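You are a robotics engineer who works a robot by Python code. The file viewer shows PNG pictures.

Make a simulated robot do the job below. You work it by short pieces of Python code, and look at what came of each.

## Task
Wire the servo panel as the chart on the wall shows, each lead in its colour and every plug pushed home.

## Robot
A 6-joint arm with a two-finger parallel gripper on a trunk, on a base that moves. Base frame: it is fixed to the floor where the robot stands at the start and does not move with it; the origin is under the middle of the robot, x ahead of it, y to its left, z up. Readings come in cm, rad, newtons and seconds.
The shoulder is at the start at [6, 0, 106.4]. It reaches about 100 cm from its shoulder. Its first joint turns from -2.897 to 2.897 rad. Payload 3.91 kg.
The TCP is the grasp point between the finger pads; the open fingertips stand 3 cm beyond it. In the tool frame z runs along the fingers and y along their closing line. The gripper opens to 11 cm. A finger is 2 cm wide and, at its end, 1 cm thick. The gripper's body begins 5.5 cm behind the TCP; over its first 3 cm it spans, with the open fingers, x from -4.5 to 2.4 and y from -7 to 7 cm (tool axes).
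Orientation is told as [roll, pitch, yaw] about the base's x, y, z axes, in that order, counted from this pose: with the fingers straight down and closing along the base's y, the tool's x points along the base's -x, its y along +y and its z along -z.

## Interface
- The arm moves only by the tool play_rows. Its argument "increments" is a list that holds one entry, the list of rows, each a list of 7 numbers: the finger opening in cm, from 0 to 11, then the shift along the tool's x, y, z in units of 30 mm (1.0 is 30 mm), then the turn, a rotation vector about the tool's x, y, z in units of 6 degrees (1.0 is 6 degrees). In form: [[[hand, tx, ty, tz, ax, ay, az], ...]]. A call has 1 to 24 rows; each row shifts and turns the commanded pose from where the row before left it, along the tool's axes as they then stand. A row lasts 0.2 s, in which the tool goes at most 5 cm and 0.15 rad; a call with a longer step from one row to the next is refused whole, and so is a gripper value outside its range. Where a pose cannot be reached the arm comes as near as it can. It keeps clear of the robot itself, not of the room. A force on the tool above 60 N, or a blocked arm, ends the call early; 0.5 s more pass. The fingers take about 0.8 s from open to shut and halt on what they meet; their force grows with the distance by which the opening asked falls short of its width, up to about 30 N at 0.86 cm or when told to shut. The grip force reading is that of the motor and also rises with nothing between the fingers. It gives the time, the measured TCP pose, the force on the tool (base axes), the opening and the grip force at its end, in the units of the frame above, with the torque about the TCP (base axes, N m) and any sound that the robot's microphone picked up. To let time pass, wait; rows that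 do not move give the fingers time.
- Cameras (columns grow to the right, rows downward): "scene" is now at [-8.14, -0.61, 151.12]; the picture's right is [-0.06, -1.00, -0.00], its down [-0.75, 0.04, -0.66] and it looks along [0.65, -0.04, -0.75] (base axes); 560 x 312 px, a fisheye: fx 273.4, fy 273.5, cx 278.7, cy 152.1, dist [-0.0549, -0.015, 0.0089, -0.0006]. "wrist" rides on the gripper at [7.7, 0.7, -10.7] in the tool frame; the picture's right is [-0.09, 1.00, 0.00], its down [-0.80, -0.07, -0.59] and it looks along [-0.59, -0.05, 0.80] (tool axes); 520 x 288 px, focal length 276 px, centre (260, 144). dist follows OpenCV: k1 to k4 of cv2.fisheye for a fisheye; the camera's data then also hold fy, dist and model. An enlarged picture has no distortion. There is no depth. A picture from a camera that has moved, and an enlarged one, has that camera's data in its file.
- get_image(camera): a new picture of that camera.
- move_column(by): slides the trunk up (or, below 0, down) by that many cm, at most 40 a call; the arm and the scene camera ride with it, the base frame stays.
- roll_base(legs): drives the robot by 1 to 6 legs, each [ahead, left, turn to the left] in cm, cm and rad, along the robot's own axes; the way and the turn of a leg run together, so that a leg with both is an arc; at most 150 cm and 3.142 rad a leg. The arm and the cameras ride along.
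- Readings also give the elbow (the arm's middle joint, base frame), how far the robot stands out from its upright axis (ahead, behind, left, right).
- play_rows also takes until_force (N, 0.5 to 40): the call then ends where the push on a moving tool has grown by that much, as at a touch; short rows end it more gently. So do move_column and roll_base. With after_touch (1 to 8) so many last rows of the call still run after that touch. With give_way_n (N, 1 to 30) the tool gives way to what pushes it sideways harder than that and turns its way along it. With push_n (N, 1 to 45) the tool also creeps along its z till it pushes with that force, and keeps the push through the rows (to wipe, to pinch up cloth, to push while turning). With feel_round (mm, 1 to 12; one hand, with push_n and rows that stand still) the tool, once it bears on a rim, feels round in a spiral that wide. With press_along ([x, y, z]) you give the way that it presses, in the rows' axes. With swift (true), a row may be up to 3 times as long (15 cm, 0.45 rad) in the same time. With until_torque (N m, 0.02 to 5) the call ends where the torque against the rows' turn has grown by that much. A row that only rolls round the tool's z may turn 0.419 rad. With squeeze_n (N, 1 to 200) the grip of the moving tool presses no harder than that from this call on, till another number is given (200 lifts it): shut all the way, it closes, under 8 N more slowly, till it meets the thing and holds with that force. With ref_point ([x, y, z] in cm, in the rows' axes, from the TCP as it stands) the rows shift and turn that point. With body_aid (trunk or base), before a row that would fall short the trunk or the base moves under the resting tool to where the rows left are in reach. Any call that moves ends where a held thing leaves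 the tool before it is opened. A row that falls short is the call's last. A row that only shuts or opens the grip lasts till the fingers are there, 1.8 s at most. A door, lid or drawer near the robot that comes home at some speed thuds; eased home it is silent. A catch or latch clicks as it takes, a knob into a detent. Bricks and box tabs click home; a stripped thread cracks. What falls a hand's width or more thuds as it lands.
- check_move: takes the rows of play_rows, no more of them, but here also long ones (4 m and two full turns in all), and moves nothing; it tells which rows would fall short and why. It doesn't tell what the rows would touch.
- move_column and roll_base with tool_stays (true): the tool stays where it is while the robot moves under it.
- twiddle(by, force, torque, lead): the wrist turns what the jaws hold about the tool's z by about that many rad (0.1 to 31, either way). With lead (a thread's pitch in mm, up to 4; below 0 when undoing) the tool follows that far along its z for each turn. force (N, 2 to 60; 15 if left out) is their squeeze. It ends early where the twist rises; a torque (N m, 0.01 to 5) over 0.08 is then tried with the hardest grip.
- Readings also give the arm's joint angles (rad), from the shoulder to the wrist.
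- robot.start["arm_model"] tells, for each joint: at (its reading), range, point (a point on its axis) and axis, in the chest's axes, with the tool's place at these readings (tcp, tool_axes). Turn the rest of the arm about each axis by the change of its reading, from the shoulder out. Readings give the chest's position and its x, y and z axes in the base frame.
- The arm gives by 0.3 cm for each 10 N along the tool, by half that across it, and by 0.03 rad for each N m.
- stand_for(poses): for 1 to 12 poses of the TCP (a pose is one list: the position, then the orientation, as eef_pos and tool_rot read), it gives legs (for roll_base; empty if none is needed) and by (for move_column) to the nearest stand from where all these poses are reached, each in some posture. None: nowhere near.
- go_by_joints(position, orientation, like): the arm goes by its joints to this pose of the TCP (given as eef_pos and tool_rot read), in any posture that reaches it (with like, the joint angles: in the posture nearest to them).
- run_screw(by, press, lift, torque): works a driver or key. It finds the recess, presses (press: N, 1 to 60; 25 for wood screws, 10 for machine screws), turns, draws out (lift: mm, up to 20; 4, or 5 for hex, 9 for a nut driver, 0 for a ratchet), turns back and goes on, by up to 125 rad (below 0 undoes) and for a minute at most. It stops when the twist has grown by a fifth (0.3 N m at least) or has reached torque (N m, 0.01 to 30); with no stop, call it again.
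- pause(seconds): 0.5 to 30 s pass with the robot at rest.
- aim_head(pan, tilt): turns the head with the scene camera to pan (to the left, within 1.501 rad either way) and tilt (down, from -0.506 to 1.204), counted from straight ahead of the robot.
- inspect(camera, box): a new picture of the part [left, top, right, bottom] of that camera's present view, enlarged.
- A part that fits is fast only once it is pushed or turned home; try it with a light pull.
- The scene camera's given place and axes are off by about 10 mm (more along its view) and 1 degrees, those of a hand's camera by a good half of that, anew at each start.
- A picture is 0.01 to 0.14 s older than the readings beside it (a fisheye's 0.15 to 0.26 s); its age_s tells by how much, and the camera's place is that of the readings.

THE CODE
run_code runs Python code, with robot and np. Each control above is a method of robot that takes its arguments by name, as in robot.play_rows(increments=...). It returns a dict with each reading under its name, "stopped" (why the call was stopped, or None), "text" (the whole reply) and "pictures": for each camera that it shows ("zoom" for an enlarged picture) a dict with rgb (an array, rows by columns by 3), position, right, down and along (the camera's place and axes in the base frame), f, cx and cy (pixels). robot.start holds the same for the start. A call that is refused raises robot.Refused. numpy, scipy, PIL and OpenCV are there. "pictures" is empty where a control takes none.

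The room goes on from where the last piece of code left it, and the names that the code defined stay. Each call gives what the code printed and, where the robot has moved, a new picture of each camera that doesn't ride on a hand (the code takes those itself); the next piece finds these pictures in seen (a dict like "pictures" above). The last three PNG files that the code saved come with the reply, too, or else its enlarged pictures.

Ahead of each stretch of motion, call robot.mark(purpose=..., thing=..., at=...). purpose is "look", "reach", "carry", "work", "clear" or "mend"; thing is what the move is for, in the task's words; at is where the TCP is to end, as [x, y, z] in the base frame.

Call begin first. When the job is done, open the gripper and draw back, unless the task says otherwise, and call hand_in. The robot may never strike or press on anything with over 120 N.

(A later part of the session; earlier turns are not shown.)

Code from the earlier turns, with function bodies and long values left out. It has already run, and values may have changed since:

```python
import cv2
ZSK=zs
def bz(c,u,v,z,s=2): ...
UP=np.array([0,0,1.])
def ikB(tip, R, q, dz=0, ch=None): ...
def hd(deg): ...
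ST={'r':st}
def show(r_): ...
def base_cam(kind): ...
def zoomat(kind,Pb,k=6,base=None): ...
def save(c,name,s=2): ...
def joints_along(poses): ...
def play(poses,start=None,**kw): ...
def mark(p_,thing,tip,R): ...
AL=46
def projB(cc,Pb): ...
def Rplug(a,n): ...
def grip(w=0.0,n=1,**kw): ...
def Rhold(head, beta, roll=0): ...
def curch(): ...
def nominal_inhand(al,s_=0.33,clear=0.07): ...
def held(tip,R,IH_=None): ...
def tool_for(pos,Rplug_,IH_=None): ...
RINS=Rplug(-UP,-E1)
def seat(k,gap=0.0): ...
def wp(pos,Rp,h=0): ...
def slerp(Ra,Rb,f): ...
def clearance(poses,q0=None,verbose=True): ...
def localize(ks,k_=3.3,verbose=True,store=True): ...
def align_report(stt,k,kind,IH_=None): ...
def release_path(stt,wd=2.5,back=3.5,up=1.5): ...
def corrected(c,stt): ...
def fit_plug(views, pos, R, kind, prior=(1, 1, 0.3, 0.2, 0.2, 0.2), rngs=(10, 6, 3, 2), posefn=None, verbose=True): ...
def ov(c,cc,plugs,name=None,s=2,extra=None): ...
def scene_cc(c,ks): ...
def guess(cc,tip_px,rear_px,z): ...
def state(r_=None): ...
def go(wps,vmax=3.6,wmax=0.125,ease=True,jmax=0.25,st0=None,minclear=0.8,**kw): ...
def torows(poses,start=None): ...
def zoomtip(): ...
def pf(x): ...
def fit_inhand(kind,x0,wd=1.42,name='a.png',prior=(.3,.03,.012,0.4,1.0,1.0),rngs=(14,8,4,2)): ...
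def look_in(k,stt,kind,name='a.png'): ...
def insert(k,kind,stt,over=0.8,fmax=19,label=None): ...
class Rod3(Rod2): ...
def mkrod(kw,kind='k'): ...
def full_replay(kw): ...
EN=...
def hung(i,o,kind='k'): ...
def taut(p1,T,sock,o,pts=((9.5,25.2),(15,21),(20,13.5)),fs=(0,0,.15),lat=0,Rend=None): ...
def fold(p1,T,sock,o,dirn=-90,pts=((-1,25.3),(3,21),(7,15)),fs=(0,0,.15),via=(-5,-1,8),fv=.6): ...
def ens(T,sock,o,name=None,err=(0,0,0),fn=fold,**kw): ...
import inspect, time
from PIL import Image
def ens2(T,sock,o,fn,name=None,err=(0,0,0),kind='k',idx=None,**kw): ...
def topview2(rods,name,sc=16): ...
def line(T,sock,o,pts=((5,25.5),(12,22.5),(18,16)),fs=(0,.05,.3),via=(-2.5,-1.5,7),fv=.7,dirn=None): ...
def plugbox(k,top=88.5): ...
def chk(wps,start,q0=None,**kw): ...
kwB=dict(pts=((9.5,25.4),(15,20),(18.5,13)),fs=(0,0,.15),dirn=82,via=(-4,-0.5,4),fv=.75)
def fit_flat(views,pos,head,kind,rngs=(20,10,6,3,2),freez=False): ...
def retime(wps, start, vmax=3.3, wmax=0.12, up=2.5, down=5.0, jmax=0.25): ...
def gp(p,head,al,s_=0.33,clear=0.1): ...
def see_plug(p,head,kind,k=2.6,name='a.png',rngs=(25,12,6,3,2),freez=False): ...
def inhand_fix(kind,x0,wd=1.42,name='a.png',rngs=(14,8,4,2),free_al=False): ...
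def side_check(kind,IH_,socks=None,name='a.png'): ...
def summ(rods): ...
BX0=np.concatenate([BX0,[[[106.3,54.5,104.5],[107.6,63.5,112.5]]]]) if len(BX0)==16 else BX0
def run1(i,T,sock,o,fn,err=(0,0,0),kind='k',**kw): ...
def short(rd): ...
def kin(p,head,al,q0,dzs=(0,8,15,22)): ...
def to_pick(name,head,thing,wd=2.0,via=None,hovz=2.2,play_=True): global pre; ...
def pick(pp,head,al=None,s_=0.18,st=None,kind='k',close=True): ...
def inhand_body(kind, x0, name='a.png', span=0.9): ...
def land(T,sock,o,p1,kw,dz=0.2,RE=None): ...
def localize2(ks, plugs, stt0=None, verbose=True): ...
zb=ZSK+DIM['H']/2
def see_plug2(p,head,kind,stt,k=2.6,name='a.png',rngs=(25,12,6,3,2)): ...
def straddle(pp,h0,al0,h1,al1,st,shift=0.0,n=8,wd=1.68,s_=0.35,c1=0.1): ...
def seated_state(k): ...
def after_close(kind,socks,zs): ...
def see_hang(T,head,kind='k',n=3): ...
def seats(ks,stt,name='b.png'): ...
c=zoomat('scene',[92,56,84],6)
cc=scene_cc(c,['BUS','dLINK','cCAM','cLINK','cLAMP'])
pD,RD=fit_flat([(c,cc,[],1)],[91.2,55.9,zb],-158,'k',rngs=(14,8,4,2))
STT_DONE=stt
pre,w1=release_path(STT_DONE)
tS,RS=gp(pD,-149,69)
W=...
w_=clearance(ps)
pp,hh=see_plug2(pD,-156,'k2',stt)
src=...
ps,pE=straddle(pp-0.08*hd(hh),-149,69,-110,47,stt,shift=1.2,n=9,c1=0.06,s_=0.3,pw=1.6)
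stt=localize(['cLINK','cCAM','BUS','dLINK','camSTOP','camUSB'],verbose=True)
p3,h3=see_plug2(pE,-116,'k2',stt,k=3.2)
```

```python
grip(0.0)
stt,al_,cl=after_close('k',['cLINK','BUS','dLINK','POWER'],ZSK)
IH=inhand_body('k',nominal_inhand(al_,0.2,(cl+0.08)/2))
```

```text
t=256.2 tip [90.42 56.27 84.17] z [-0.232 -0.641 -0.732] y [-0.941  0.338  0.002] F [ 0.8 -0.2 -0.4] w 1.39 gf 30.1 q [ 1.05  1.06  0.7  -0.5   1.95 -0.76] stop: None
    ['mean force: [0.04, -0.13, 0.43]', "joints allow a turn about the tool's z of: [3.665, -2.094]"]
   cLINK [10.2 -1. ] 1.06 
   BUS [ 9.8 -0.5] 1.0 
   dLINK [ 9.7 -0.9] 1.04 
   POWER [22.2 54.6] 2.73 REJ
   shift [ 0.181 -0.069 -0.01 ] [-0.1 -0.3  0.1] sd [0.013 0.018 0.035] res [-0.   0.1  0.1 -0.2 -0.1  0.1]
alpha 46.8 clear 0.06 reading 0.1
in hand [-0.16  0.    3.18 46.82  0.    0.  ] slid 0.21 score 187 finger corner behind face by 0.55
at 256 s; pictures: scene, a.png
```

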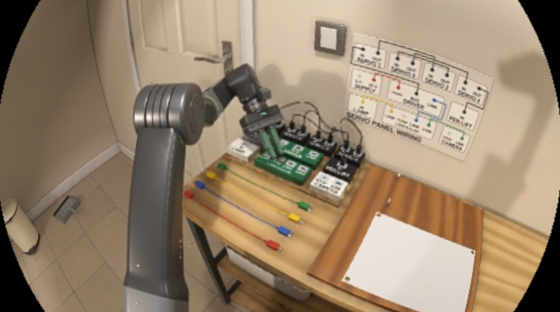

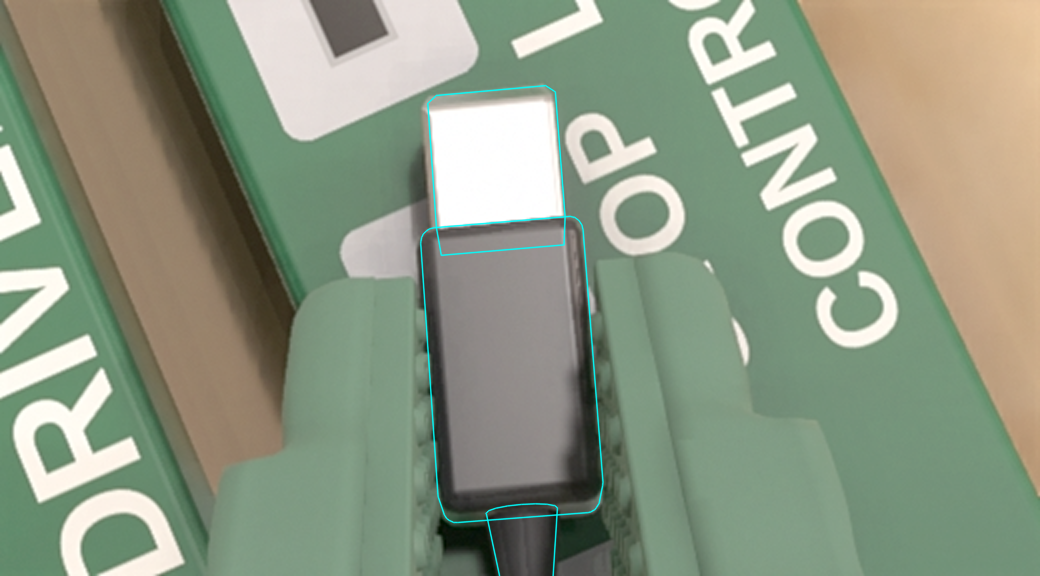

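```python
st=stt; p0,Rp0=held(*st); S_=seat('BUS')
W=[wp(p0+[0.3,0.1,2.0],slerp(Rp0,RINS,.08)),wp([92.8,56.2,88],slerp(Rp0,RINS,.48)),wp([95.8,54.8,88],slerp(Rp0,RINS,.87)),wp(S_+[0,0,2.1],RINS)]
ps=retime(W,st,vmax=2.2,wmax=0.13,up=2.5,down=3.5); assert joints_along(ps); w_=clearance(ps); assert min(v[0] for v in w_.values())>1.2
mark('carry','black lead (SERVO 1 IN to DRIVER BUS), second plug',*W[-1][:2])
r=play(ps,st)
stt=localize2(['BUS','dLINK','POWER','12V'],[('s2out','k'),('s3in','k')])
align_report(stt,'BUS','k'); look_in('BUS',stt,'k'); save(base_cam('wrist'),'w.png')
```

```text
rows 19 ik ok True limit hit False min [ 1.05  0.56  0.7  -0.93  0.28 -0.76] max [ 1.25  1.06  1.59 -0.25  1.95  1.13] max step [0.02 0.05 0.07 0.18 0.14 0.24]
clearance {'cam': (7.1, [97.4, 53.6, 86.7]), 'body': (5.8, [90.5, 56.2, 84.5]), 'wrist': (7.1, [90.5, 56.2, 84.5]), 'fore': (11.0, [90.5, 56.2, 84.5])}
t=261.1 tip [97.37 53.7  86.8 ] z [ 0.735  0.004 -0.678] y [-0.002  1.     0.003] F [-0.2 -0.1  0.7] w 1.39 gf 29.3 q [ 1.25  0.59  1.6  -0.98  0.27  1.18] stop: None
    ["joints allow a turn about the tool's z of: [1.745, -4.189]"]
    err [ 0.08  0.14 -0.03] [ 0.003 -0.007  0.003]
   plug s2out [-0.001 -0.009 -0.003]
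   plug s3in [-0.001 -0.006 -0.004]
   n 4 2 shift [-0.162 -0.316  0.061] [0.7 0.1 0.5] sd [0.02  0.009 0.01 ] res [-0.3  0.2 -0.1 -0.2  0.2 -0.  -0.   0.   0.2  0.   0.1  0. ]
tip - socket [-0.02   0.007  0.846] axis [ 0.007  0.003 -1.   ] w [ 0.003 -1.    -0.003]
at 261 s; pictures: scene, a.png, w.png
```

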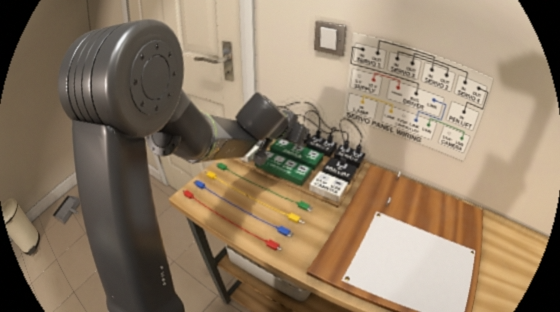

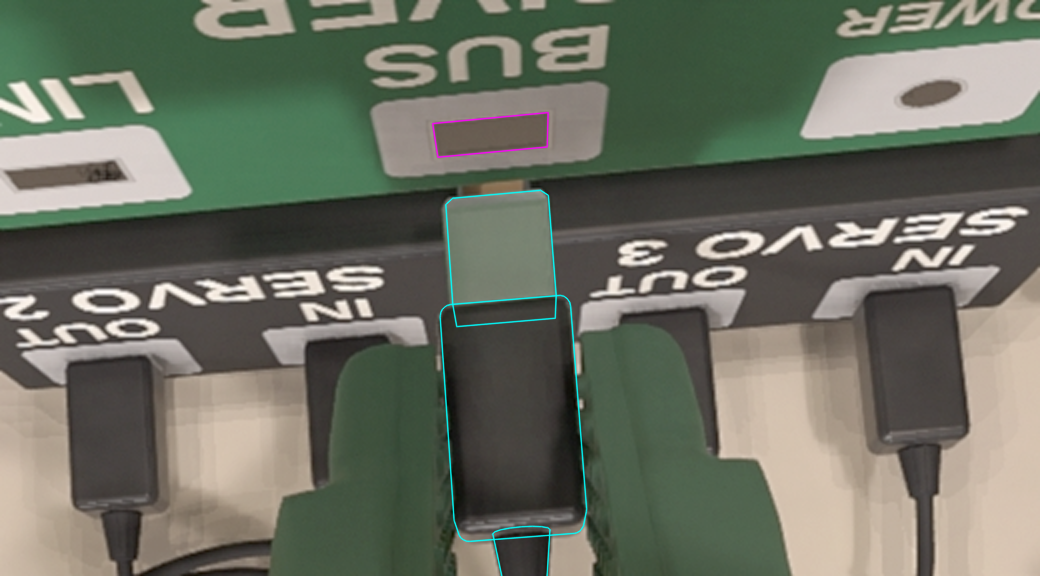

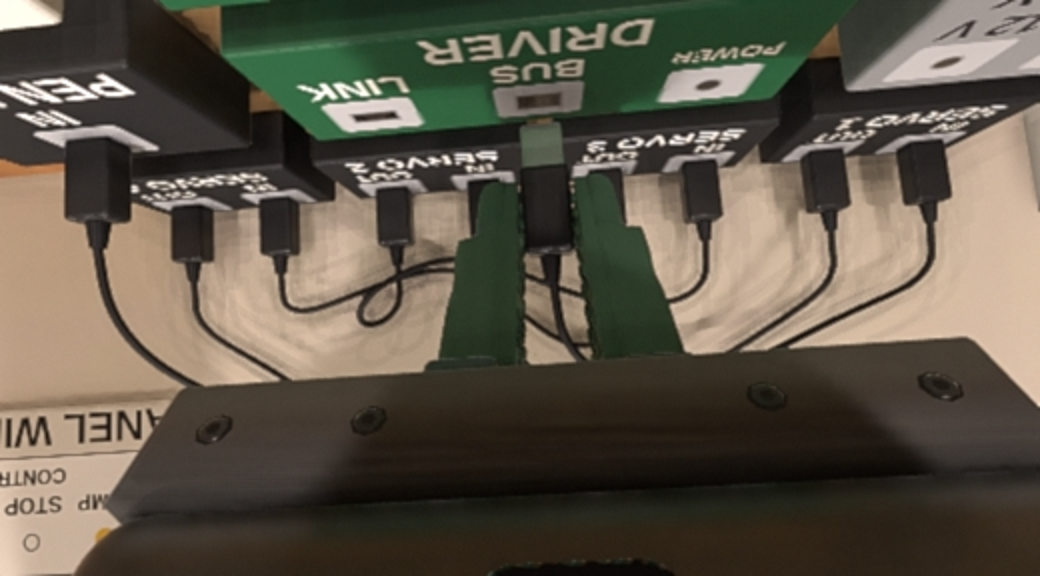

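```python
r=insert('BUS','k',stt,label='black lead, plug into DRIVER BUS')
stt=localize2(['dLINK','POWER','12V'],[('s2out','k'),('s3in','k')],verbose=False)
align_report(stt,'BUS','k'); look_in('BUS',stt,'k'); seats(['s4out','s1in'],stt); STT_DONE=stt
```

```text
tip - socket [-0.02   0.007  0.846] axis [ 0.007  0.003 -1.   ] w [ 0.003 -1.    -0.003]
t=264.2 tip [97.38 53.71 84.74] z [ 0.737  0.005 -0.676] y [-0.002  1.     0.005] F [-0.5 -1.5  1.5] w 1.39 gf 30.2 q [ 1.28  0.62  1.64 -1.23  0.22  1.42] stop: None
    ["joints allow a turn about the tool's z of: [1.571, -4.363]", 'heard: snap']
   n 3 2 shift [-0.028 -0.137 -0.068] [ 0.7 -0.3  0.1] sd [0.018 0.01  0.009] res [-0.2 -0.1  0.1 -0.1 -0.1  0.1  0.3  0.3  0.3  0.2]
tip - socket [ 0.022  0.035 -1.291] axis [ 0.01   0.004 -1.   ] w [ 0.004 -1.    -0.004]
at 264 s; pictures: scene, a.png, b.png
```

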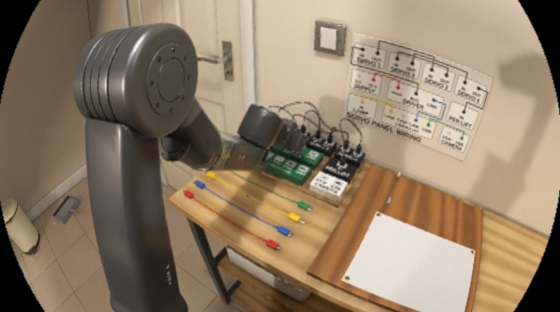

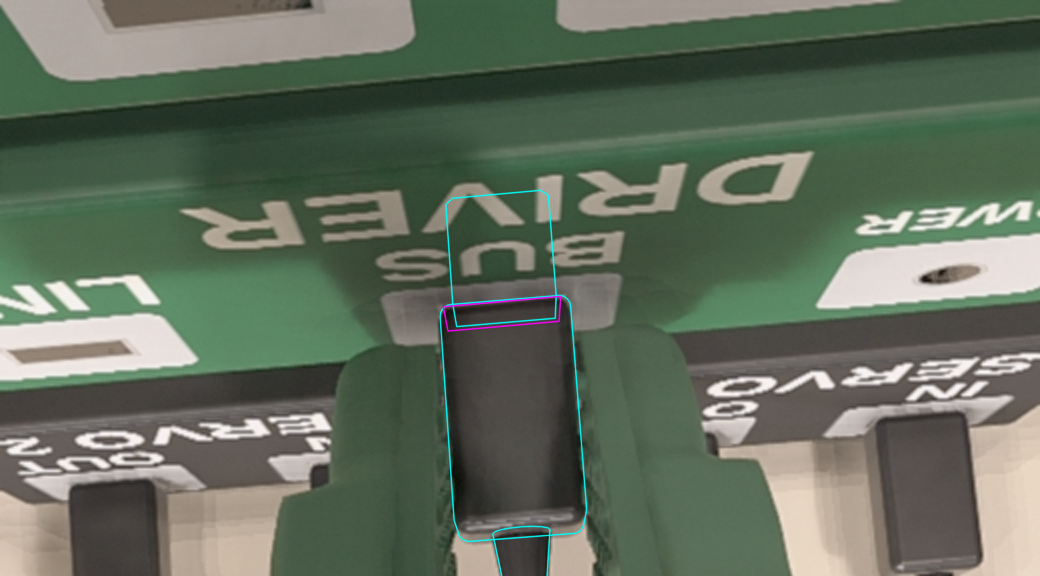

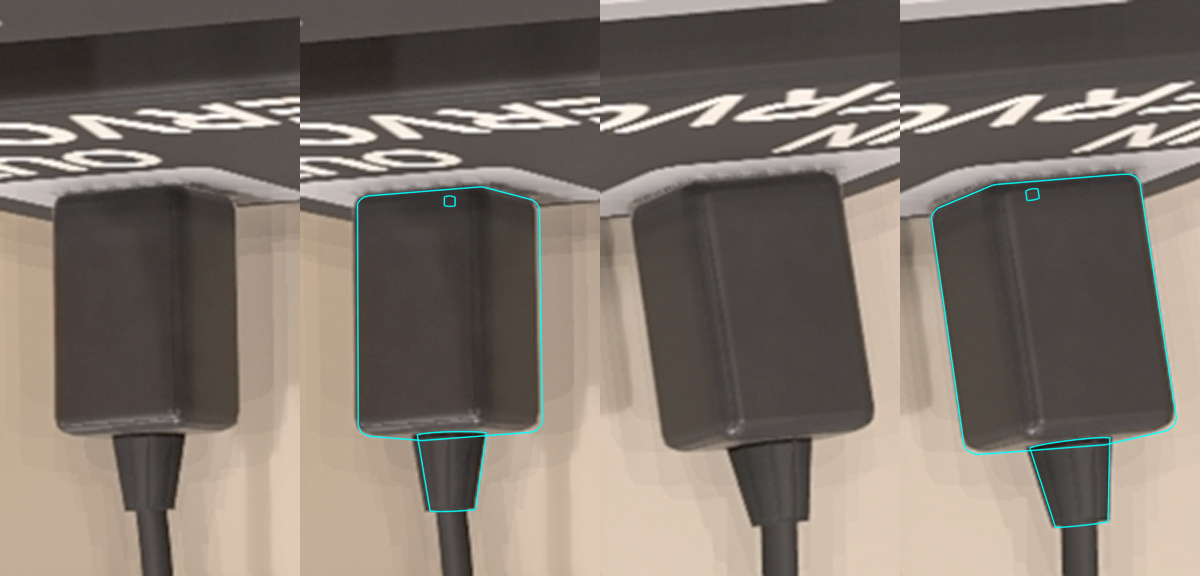

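```python
c=robot.inspect(camera='scene',box=[340,25,500,170])['pictures']['zoom']; save(c,'a.png',2)
IH=nominal_inhand(AL,0.18,0.0)
p=to_pick('redL',90,'x',wd=2.5,via=[87,58,92],play_=False)
o=(70,-25,0); T=np.array([87.7,39.0,ZSK]); off=np.array([-1.5,-4.2,-26.4]); p1=T-off
g,Rg=gp(p,90,AL,0.18,0.0); q,ok=ikB(g,Rg,np.array([1.29,0.44,1.7,0.92,1.,1.32]),0,curch())
W2=[wp(p+[0,-1.2,4],Rhold(90,-2)),wp([68.2,61,96.5],Rhold(88,-12)),wp([68.8,51.5,105.7],Rhold(84,-22)),wp([74,47,111],Rhold(78,-25)),wp([83,44.5,112.6],Rhold(72,-25)),wp(p1+[0,0,2],Rhold(*o))]
ps,q=chk(W2,(g,Rg),q)
ps,q=chk([wp(p1,Rhold(*o))]+line(T,'POWER',o,**kwB)[:-1],ps[-1][:2],q)
for head,al in [(-134,46),(-130,50),(-126,46),(-120,46)]: kin(np.array([90.2,40.9,zb]),head,al,[1.2,1.03,0.84,-0.69,1.59,-1.1],dzs=(0,))
BX=np.concatenate([BX0,plugbox('BUS')])
for i in (1,2,3,5):
    e_=EN[i]; EN.append(dict(e_,mp=e_['mp']*0.7))
print([short(run1(i,T,'POWER',o,line,kind='red',**kwB)) for i in (6,7,8,9)])
BX=BX0.copy()
```

```text
rows 23 ik ok True limit hit False min [ 1.13  0.3   1.38 -1.24  0.21  0.92] max [1.29 0.62 1.71 0.91 1.09 1.52] max step [0.04 0.07 0.06 0.24 0.13 0.17]
clearance {'cam': (5.2, [97.4, 53.7, 84.4]), 'body': (5.0, [97.4, 53.7, 84.4]), 'wrist': (8.0, [97.4, 53.7, 84.4]), 'fore': (10.3, [97.4, 53.7, 84.4])}
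rows 17 ok True min [1.19 0.14 0.9  0.93 0.94 1.4 ] max [1.93 0.49 1.72 1.21 1.74 1.75] end [1.89 0.49 0.9  1.21 1.62 1.75]
clearance {'cam': (16.2, [68.0, 68.9, 82.3]), 'body': (6.6, [68.0, 68.9, 82.3]), 'wrist': (9.8, [68.0, 68.9, 82.3]), 'fore': (19.7, [68.0, 68.9, 82.3])}
rows 26 ok True min [ 1.15  0.46  0.93 -0.91  0.37  0.82] max [1.89 0.62 1.53 1.21 1.6  1.71] end [ 1.16  0.62  1.53 -0.91  0.37  1.16]
clearance {'cam': (7.2, [97.4, 58.6, 86.6]), 'body': (7.5, [97.4, 58.6, 86.6]), 'wrist': (10.5, [97.4, 58.6, 86.6]), 'fore': (13.5, [97.4, 58.6, 86.6])}
[90.2 40.9] -134 46 [ 0.7  -0.43  2.03] 1.6
[90.2 40.9] -130 50 [ 0.78 -0.42  1.92] 2.8
[90.2 40.9] -126 46 [ 0.79 -0.49  1.93] 3.0
[90.2 40.9] -120 46 [ 0.86 -0.53  1.86] 4.2
['(84.9 42.5 81.7 h-134 p21 r163)', '(86.9 41.2 84.3 h-131 p-10 r90)', '(87.2 41.4 83.9 h-138 p-0 r0)', '(87.2 40.5 83.9 h-122 p0 r180)']
at 264 s; pictures: a.png
```

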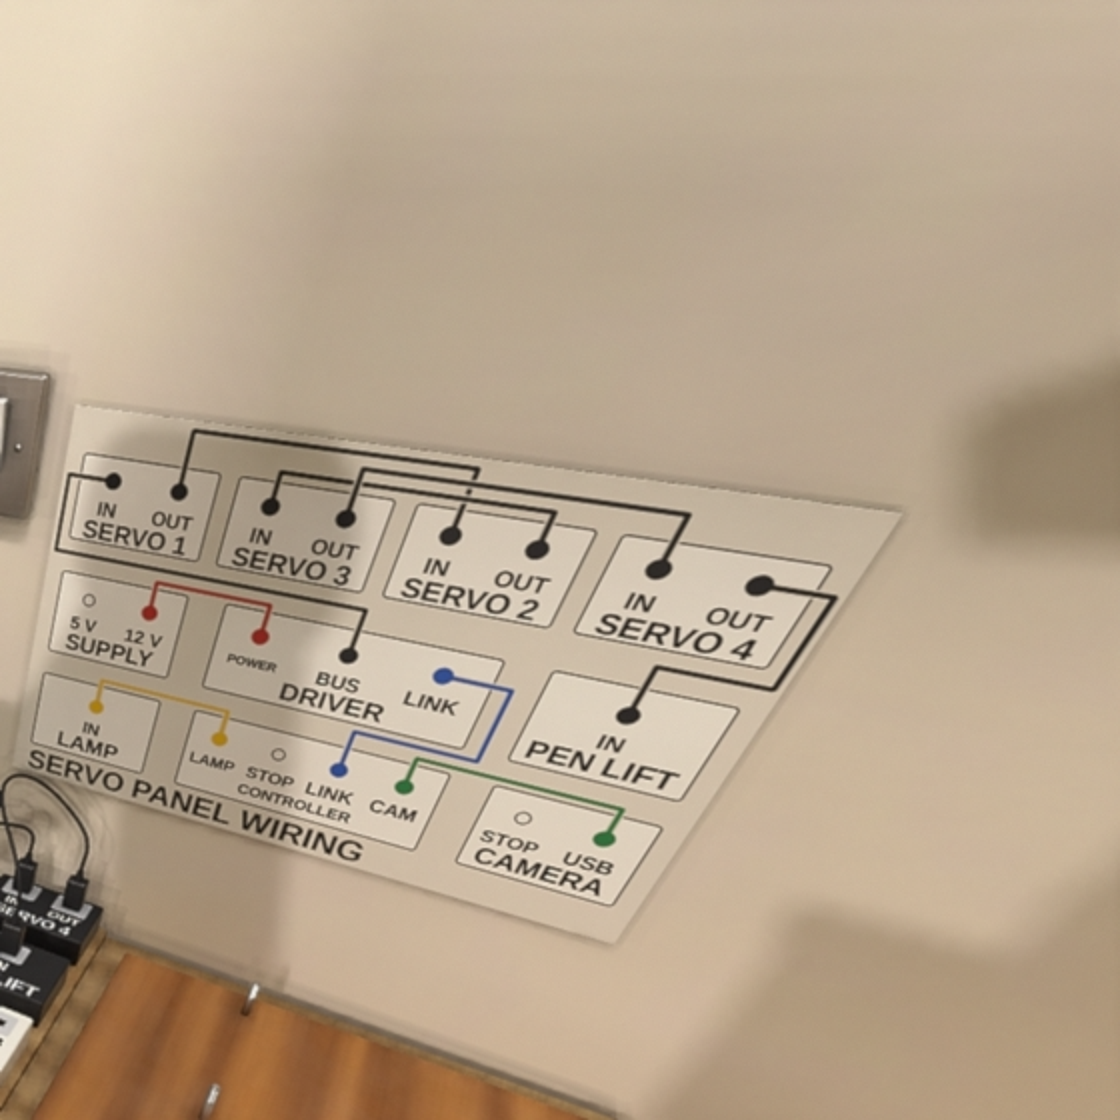

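```python
BX=np.concatenate([BX0,plugbox('BUS')])
t=time.time()
for T_,o_,kw in [((88.8,38.3,ZSK),(70,-25,0),dict(pts=((9.5,25.2),(15,20.5),(19,13.5)),fs=(0,0,.15),dirn=72,via=(-2.5,-0.3,4.5),fv=.75)),
                 ((88.8,37.6,ZSK),(70,-25,0),dict(pts=((9.5,25.2),(15,20.5),(19.5,13.5)),fs=(0,0,.15),dirn=72,via=(-2.5,-0.3,4.5),fv=.75)),
                 ((88.2,38.0,ZSK),(68,-25,0),dict(pts=((9.5,25.2),(15.5,20.5),(20,13.5)),fs=(0,0,.15),dirn=68,via=(-1.5,-0.3,5),fv=.7))]:
    print(T_,kw)
    print('   ',' '.join(short(run1(i,T_,'POWER',o_,line,kind='red',**kw)) for i in (1,2,3,5)))
    print('   ',' '.join(short(run1(i,T_,'POWER',o_,line,kind='red',**kw)) for i in (6,7,8,9)))
BX=BX0.copy(); print(time.time()-t)
```

```text
(88.8, 38.3, np.float64(83.35811820951024)) {'pts': ((9.5, 25.2), (15, 20.5), (19, 13.5)), 'fs': (0, 0, 0.15), 'dirn': 72, 'via': (-2.5, -0.3, 4.5), 'fv': 0.75}
    (88.4 40.4 84.1 h-99 p-0 r90) (89.9 39.2 83.9 h-121 p-0 r0) (92.8 38.7 82.3 h-104 p20 r90) (90.5 39.5 84.2 h-127 p0 r-62)
    (88.3 40.0 84.1 h-97 p-0 r90) (90.3 39.3 84.0 h-121 p-6 r0) (93.2 38.6 83.4 h-116 p3 r40) (90.2 39.9 83.9 h-135 p0 r0)
(88.8, 37.6, np.float64(83.35811820951024)) {'pts': ((9.5, 25.2), (15, 20.5), (19.5, 13.5)), 'fs': (0, 0, 0.15), 'dirn': 72, 'via': (-2.5, -0.3, 4.5), 'fv': 0.75}
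    (88.7 39.9 84.1 h-104 p-0 r90) (92.7 39.4 81.9 h-100 p8 r-0) (92.7 38.6 82.3 h-111 p20 r83) (90.3 39.3 83.9 h-131 p0 r0)
    (88.6 39.7 84.1 h-102 p-0 r90) (90.3 39.3 83.9 h-122 p-4 r0) (92.7 38.7 82.3 h-111 p20 r83) (90.2 39.4 83.9 h-131 p0 r0)
(88.2, 38.0, np.float64(83.35811820951024)) {'pts': ((9.5, 25.2), (15.5, 20.5), (20, 13.5)), 'fs': (0, 0, 0.15), 'dirn': 68, 'via': (-1.5, -0.3, 5), 'fv': 0.7}
    (90.8 39.8 84.1 h-137 p-0 r-90) (89.7 39.6 83.9 h-132 p-1 r0) (89.7 39.8 83.9 h-128 p-0 r0) (89.7 39.7 83.9 h-130 p0 r0)
    (88.1 40.0 84.1 h-103 p-0 r90) (89.9 39.4 84.0 h-123 p-6 r0) (89.6 39.6 83.9 h-127 p-0 r0) (89.7 39.6 83.9 h-132 p0 r0)
23.278554439544678
at 264 s; pictures: none, as the robot has not moved
```

```python
p=to_pick('redL',90,'red lead (12 V to POWER), first plug',wd=2.5,via=[87,58,92])
pp,hh=see_plug(p,90,'red',k=3,rngs=(20,10,6,3,2))
save(zoomat('scene',[98,56,86],3.6),'b.png',2)
```

```text
rows 23 ik ok True limit hit False min [ 1.13  0.3   1.38 -1.24  0.21  0.92] max [1.29 0.62 1.71 0.91 1.09 1.52] max step [0.04 0.07 0.06 0.24 0.13 0.17]
clearance {'cam': (5.2, [97.4, 53.7, 84.4]), 'body': (5.0, [97.4, 53.7, 84.4]), 'wrist': (8.0, [97.4, 53.7, 84.4]), 'fore': (10.3, [97.4, 53.7, 84.4])}
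t=269.5 tip [68.13 69.04 83.07] z [-0.     0.691 -0.723] y [ 1.    -0.002 -0.002] F [ 0.3  0.9 -0.3] w 2.5 gf 0.0 q [1.17 0.37 1.71 0.91 0.94 1.46] stop: None
    ["joints allow a turn about the tool's z of: [1.396, -4.363]"]
    err [0.03 0.06 0.15] [-0.003 -0.001 -0.004]
fit n [76] rms 0.43 pos [68.   69.23 80.5 ] head 88.9 pitch -0.0 roll 0.0
at 269 s; pictures: scene, a.png, b.png
```

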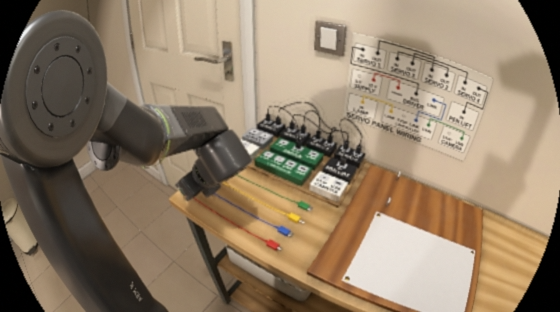

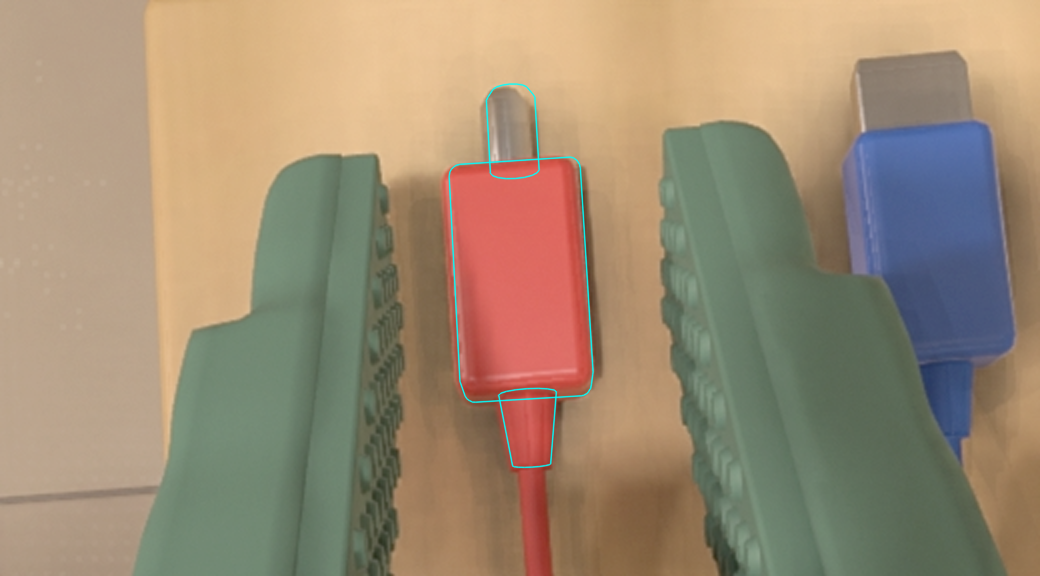

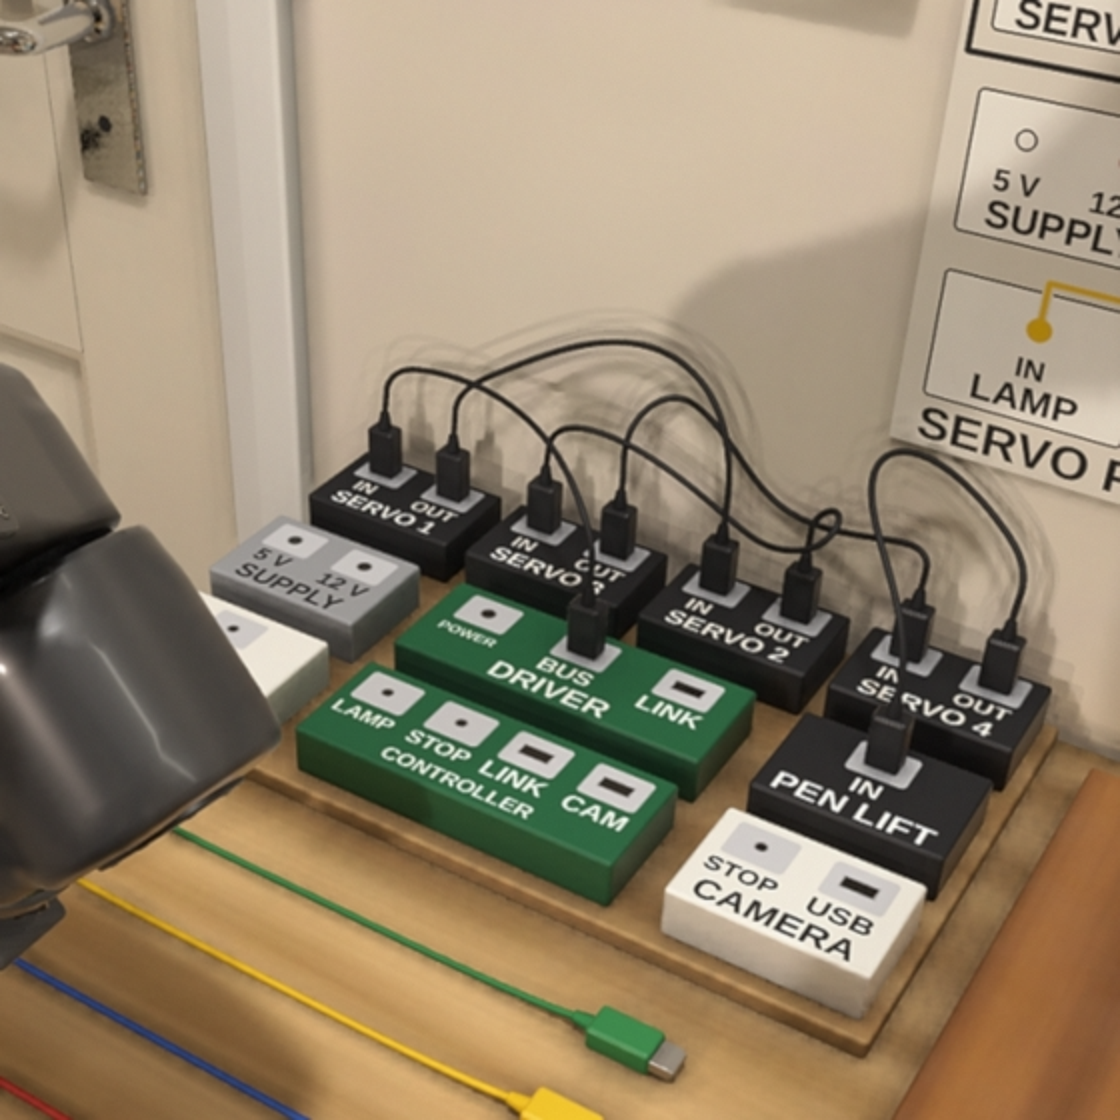

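```python
ok=pick(pp+[-0.03,0,0],90,s_=0.12)
if ok: IH=inhand_body('red',nominal_inhand(AL,0.18,0.0))
```

```text
rows 10 ik ok True limit hit False min [1.16 0.37 1.71 0.91 0.9  1.38] max [1.17 0.42 1.73 0.96 0.94 1.46] max step [0.   0.01 0.01 0.01 0.01 0.02]
clearance {'cam': (14.3, [68.0, 69.4, 80.3]), 'body': (4.8, [68.0, 69.4, 80.3]), 'wrist': (8.0, [68.0, 69.4, 80.3]), 'fore': (17.8, [68.0, 69.4, 80.3])}
t=271.5 tip [67.94 69.46 80.63] z [ 0.002  0.691 -0.723] y [ 1.    -0.003  0.   ] F [-0.2  0.6  1.8] w 2.49 gf 0.1 q [1.16 0.42 1.73 0.95 0.9  1.4 ] stop: stopped in row 8: the force on the tool changed by as much as was asked; the commanded pose now lies on the row's line, as far along as the tool got
    ["joints allow a turn about the tool's z of: [1.571, -4.363]", "stopped in row 8: the force on the tool changed by as much as was asked; the commanded pose now lies on the row's line, as far along as the tool got"]
    err [-0.03  0.08  0.4 ] [-0.005  0.001 -0.002]
    height over plan 0.04
t=272.3 tip [67.91 69.48 80.68] z [ 0.001  0.692 -0.722] y [ 1.    -0.003 -0.001] F [ 0.2  0.3 -0.6] w 1.36 gf 29.7 q [1.16 0.42 1.73 0.94 0.9  1.4 ] stop: None
    ['mean force: [0.02, -0.2, 0.21]', "joints allow a turn about the tool's z of: [1.571, -4.363]"]
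in hand [-0.4   0.    2.87 46.    0.    0.  ] slid -0.2 score 67 finger corner behind face by 0.17
at 272 s; pictures: scene, a.png
```

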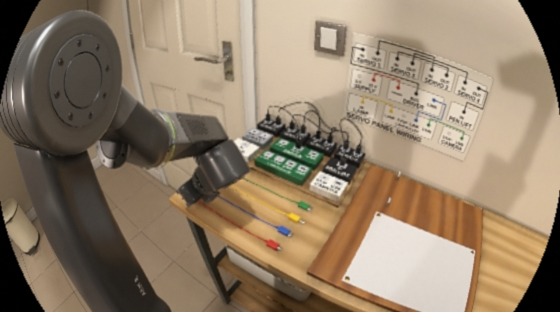

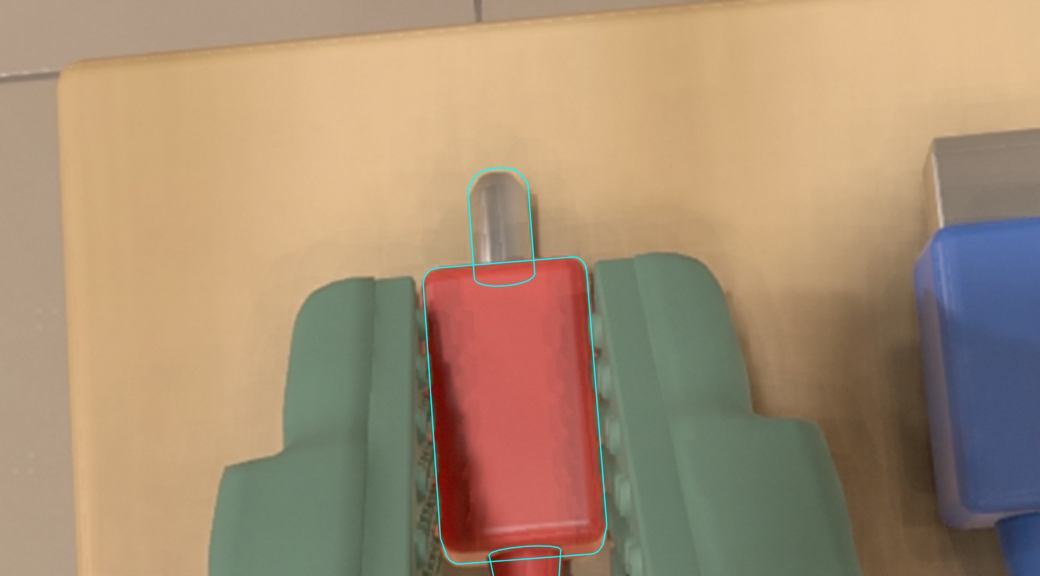

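```python
o=(68,-25,0); T=np.array([88.2,38.0,ZSK]); off=np.array([-1.65,-4.15,-26.4]); p1=T-off
st=state(); p0=held(*st)[0]
W2=[wp(p0+[0,-1.2,4],Rhold(90,-2)),wp([68.2,61,96.5],Rhold(88,-12)),wp([68.8,51.3,105.7],Rhold(84,-22)),wp([74,46.5,111],Rhold(78,-25)),wp([83,43.8,112.6],Rhold(71,-25)),wp(p1+[0,0,2],Rhold(*o))]
ps=retime(W2,st); assert joints_along(ps); clearance(ps)
mark('carry','red lead (12 V to POWER), first plug',*tool_for(seat('POWER')+[0,0,2],RINS))
r=play(ps,st); show(robot.pause(seconds=2.5))
see_hang(T,-112,'red')
```

```text
rows 21 ik ok True limit hit False min [1.16 0.13 0.89 0.93 0.9  1.4 ] max [1.93 0.5  1.73 1.22 1.75 1.76] max step [0.09 0.05 0.08 0.04 0.09 0.05]
clearance {'cam': (15.4, [67.9, 69.3, 81.4]), 'body': (5.8, [67.9, 69.3, 81.4]), 'wrist': (9.0, [67.9, 69.3, 81.4]), 'fore': (18.9, [67.9, 69.3, 81.4])}
t=277.7 tip [ 89.88  42.26 111.96] z [ 0.349  0.867 -0.357] y [ 0.927 -0.374 -0.002] F [0.2 0.1 0.3] w 1.36 gf 30.5 q [1.9  0.5  0.9  1.2  1.59 1.76] stop: None
    ["joints allow a turn about the tool's z of: [1.222, -4.712]"]
    err [-0.   -0.03 -0.05] [ 0.003 -0.002  0.001]
t=281.0 tip [ 89.89  42.26 111.97] z [ 0.349  0.867 -0.357] y [ 0.927 -0.374 -0.002] F [ 0.5 -0.3  0.6] w 1.36 gf 30.2 q [1.9  0.5  0.9  1.2  1.59 1.76] stop: None
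    ['mean force: [0.08, -0.07, -0.28]']
at 281 s; pictures: scene, a.png
```

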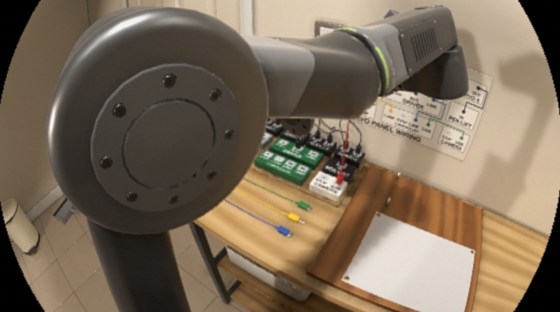

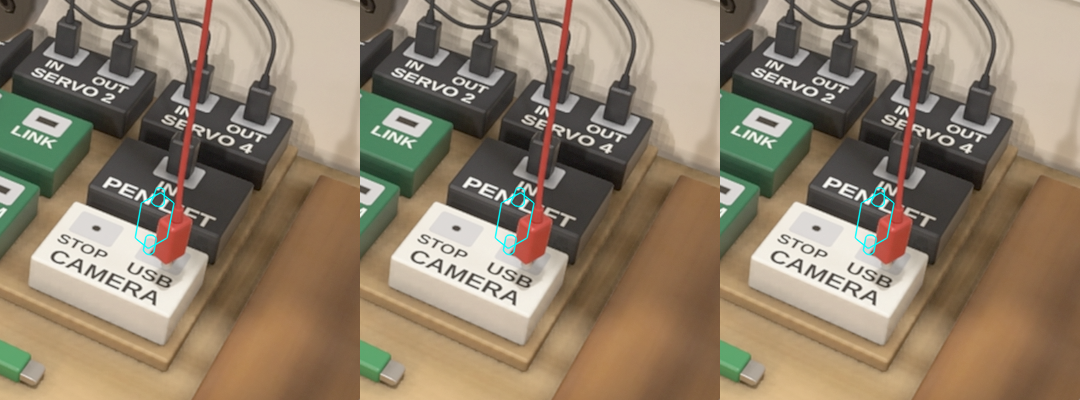

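```python
c=zoomat('scene',T+[0,0,5],6); cc=scene_cc(c,['camSTOP','dLINK','cCAM'])
im=c['rgb'].astype(int); m=((im[...,0]-im[...,1]>70)&(im[...,0]-im[...,2]>70)&(im[...,1]<110)&(im[...,0]>120)&(abs(im[...,1]-im[...,2])<22)).astype(np.uint8)
mo=cv2.morphologyEx(m,cv2.MORPH_OPEN,np.ones((13,13),np.uint8)); ys,xs=np.nonzero(mo); u,v=xs.mean()+.5,ys.mean()+.5; print(u,v,len(xs))
for z in (86.5,87,87.6,88.2): 
    P_=bz(cc,u,v,z,1); print(z,P_.round(2),'behind',((P_-held(*state())[0])@hd(68)).round(2),'side',((P_-held(*state())[0])@hd(158)).round(2))
Image.fromarray(np.hstack([c['rgb'],np.dstack([mo*255]*3)])).save('a.png')
```

```text
scene shift [-1.5 -0.8] 3
279.78664007976073 303.43220338983053 2006
86.5 [88.77 37.1  86.5 ] behind -5.06 side -0.88
87 [88.23 36.96 87.  ] behind -5.4 side -0.43
87.6 [87.58 36.78 87.6 ] behind -5.8 side 0.1
88.2 [86.93 36.61 88.2 ] behind -6.2 side 0.64
at 281 s; pictures: a.png
```

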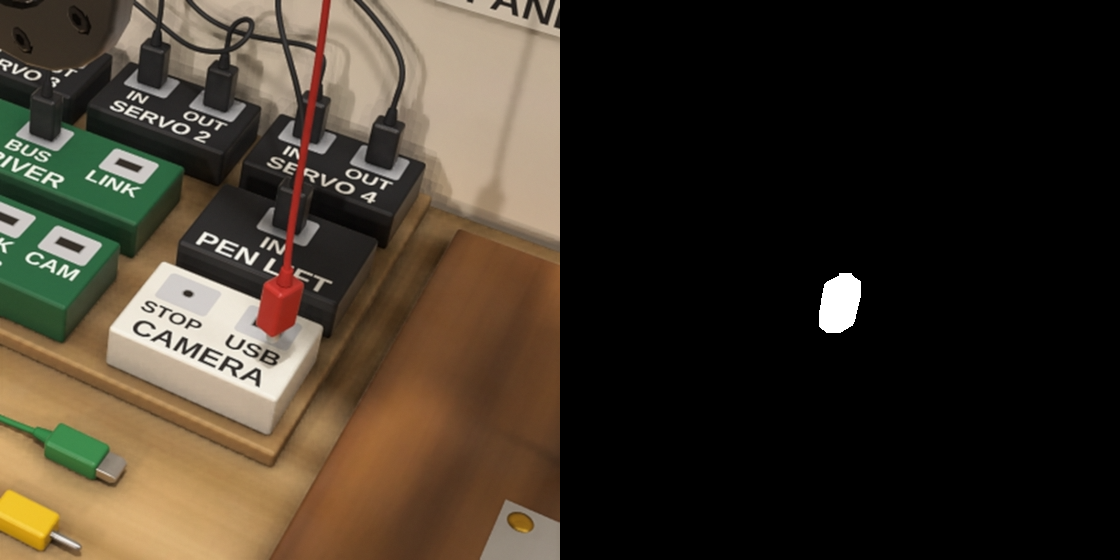

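```python
kwR=dict(pts=((9.8,25.2),(15.5,20.5),(20,13.5)),fs=(0,0,.15),dirn=68,via=(-1.5,-0.3,5),fv=.7)
def land2(T,sock,o,p1,kw):
    st=state(); L_=line(T,sock,o,**kw); u=hd(kw['dirn'])
    W3=[wp(p1+[0,0,1.3],Rhold(*o)),wp(p1+u*0.7+[0,0,0.1],Rhold(*o))]+L_[:4]+[wp(seat(sock)+[-0.3,0,2.7],RINS),wp(seat(sock)+[0,0,1.9],RINS)]
    ps=retime(W3,st,vmax=2.8,wmax=0.13,up=6,down=3); assert joints_along(ps); w_=clearance(ps); assert min(v[0] for v in w_.values())>1.2
    return play(ps,st)
r=land2(T,'POWER',o,p1+[0.55,1.2,0],kwR)
stt=localize2(['POWER','12V','5V','dLINK'],[('BUS','k'),('s1out','k'),('s2in','k')])
align_report(stt,'POWER','red'); look_in('POWER',stt,'red'); save(base_cam('wrist'),'w.png')
save(zoomat('scene',[93,47,84],4),'b.png',2)
```

```text
rows 30 ik ok True limit hit False min [ 1.14  0.49  0.89 -0.94  0.36  0.83] max [1.9  0.64 1.53 1.2  1.59 1.76] max step [0.04 0.03 0.06 0.21 0.08 0.12]
clearance {'cam': (6.8, [97.4, 58.6, 86.1]), 'body': (7.0, [97.4, 58.6, 86.1]), 'wrist': (10.1, [97.4, 58.6, 86.1]), 'fore': (13.0, [97.4, 58.6, 86.1])}
t=288.3 tip [97.38 58.67 86.03] z [ 0.717  0.    -0.697] y [0.004 1.    0.004] F [0.1 0.  0.1] w 1.36 gf 30.3 q [ 1.16  0.63  1.54 -0.94  0.36  1.21] stop: None
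    ["joints allow a turn about the tool's z of: [1.745, -4.189]"]
    err [-0.01 -0.1  -0.06] [ 0.005  0.004 -0.002]
   plug BUS [ 0.001  0.02  -0.001]
   plug s1out [-0.001 -0.011 -0.004]
   plug s2in [0.026 0.022 0.189]
   n 4 3 shift [-0.057 -0.199 -0.089] [-1.4  0.3 -1. ] sd [0.013 0.011 0.007] res [ 0.5  0.1 -0.1  0.3 -0.1 -0.4  0.1  0.  -0.8  0.   0.4  0.  -1.1 -1.7]
tip - socket [-0.033 -0.127  0.778] axis [-0.004  0.004 -1.   ] w [-0.003 -1.    -0.004]
at 289 s; pictures: scene, a.png, w.png, b.png
```

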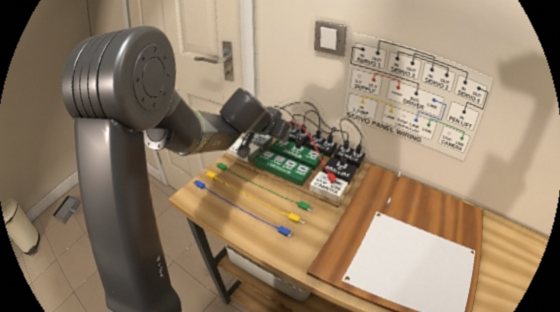

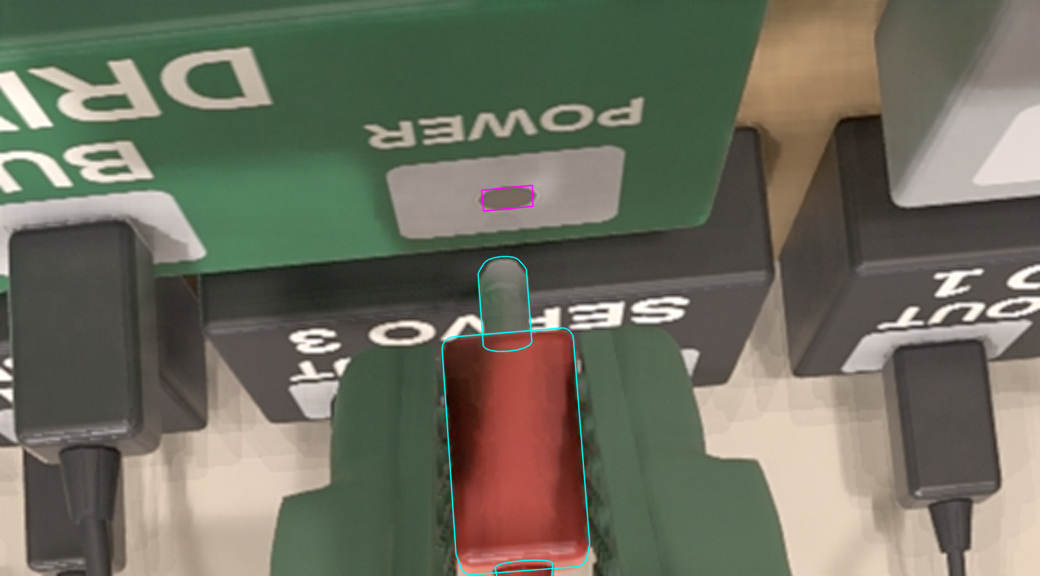

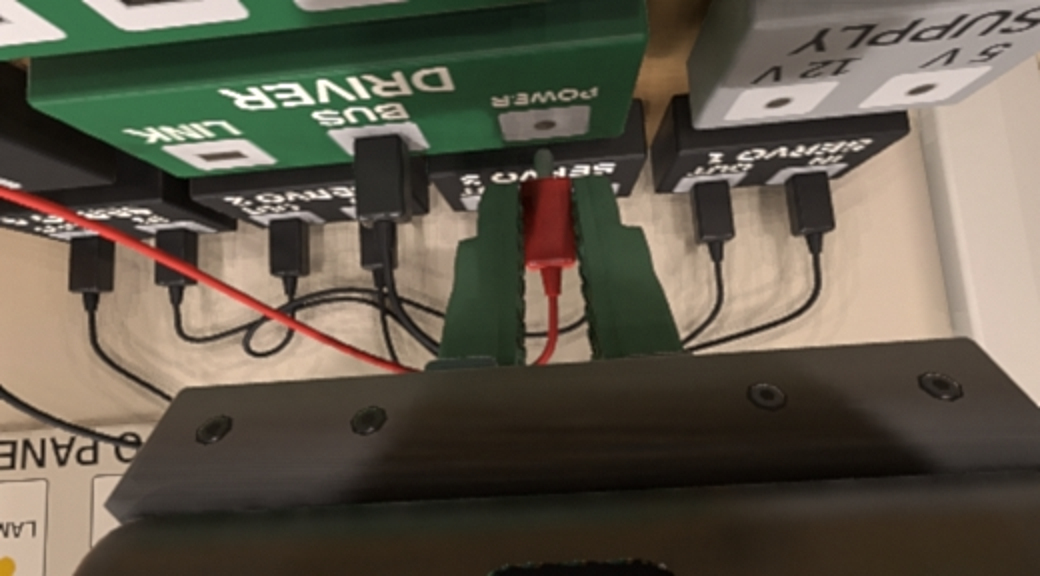

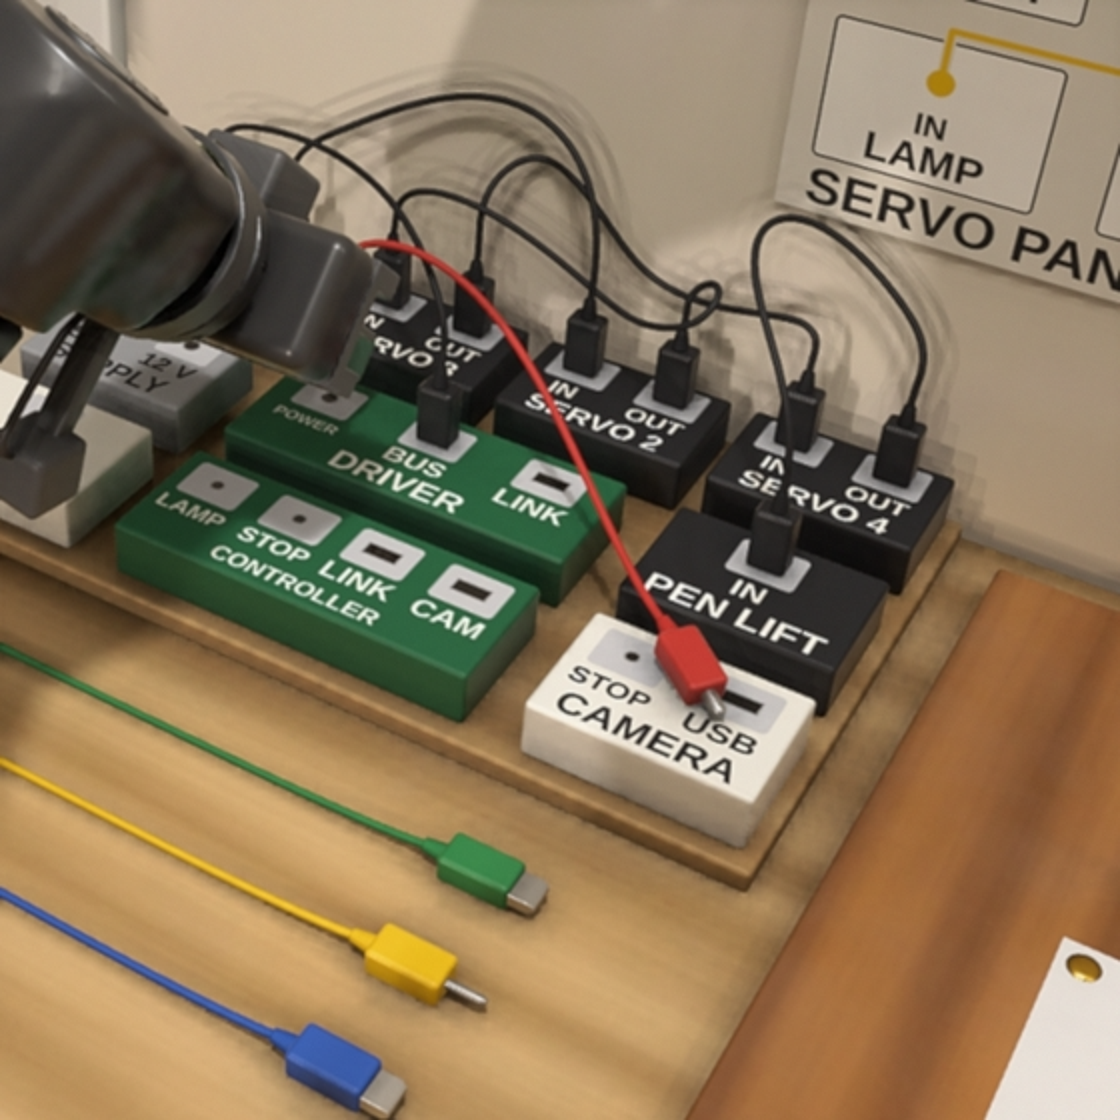

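```python
stt=localize2(['POWER','12V','5V','dLINK'],[('BUS','k'),('s1out','k')],verbose=False)
r=insert('POWER','red',stt,label='red lead, plug into DRIVER POWER')
stt=localize2(['12V','5V','dLINK'],[('BUS','k'),('s1out','k')],verbose=False)
align_report(stt,'POWER','red'); look_in('POWER',stt,'red'); STT_DONE=stt
c=zoomat('scene',[90.5,41,84],6); cc=scene_cc(c,['cLINK','cCAM','camSTOP'])
pR,RR=fit_flat([(c,cc,[],1)],[90.2,39.7,zb],-135,'red',rngs=(14,8,4,2))
p2,R2=fit_plug([(c,cc,[],1)],pR,RR,'red',prior=(1,1,.1,.2,.2,.2),rngs=(4,3,2))
im=ov(c,cc,[(pR,RR,'red')],None,4); u,v=(projB(cc,pR)[0]*4).astype(int); im2=ov(c,cc,[(p2,R2,'red')],None,4)
Image.fromarray(np.hstack([im[v-250:v+250,u-250:u+250],im2[v-250:v+250,u-250:u+250]])).save('b.png')
```

```text
n 4 2 shift [-0.056 -0.2   -0.09 ] [-1.3 -0.2 -0.7] sd [0.013 0.011 0.007] res [ 0.6  0.1 -0.1  0.3 -0.2 -0.3 -0.1 -0.  -0.8  0.   0.3  0. ]
tip - socket [-0.031 -0.127  0.778] axis [-0.004  0.004 -1.   ] w [-0.003 -1.    -0.004]
t=291.7 tip [97.46 58.61 84.37] z [ 0.719 -0.001 -0.695] y [0.005 1.    0.003] F [0.5 0.5 2.3] w 1.36 gf 30.4 q [ 1.17  0.65  1.57 -1.07  0.32  1.34] stop: None
    ["joints allow a turn about the tool's z of: [1.745, -4.363]", 'heard: snap']
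   n 3 2 shift [-0.087 -0.128  0.021] [-0.6 -0.2  0.7] sd [0.011 0.013 0.007] res [ 0.2  0.4 -0.2 -0.4  0.1 -0.  -0.6  0.   0.3  0.1]
tip - socket [-0.005 -0.004 -0.966] axis [-0.001  0.004 -1.   ] w [-0.001 -1.    -0.004]
scene shift [-1.5 -0.5] 3
fit n [45] rms 0.52 pos [90.48 39.78 83.87] head -129.5 pitch -0.0 roll 0.0
fit n [51] rms 0.28 pos [90.54 39.79 83.89] head -127.9 pitch 7.2 roll 1.5
at 292 s; pictures: scene, a.png, b.png
```

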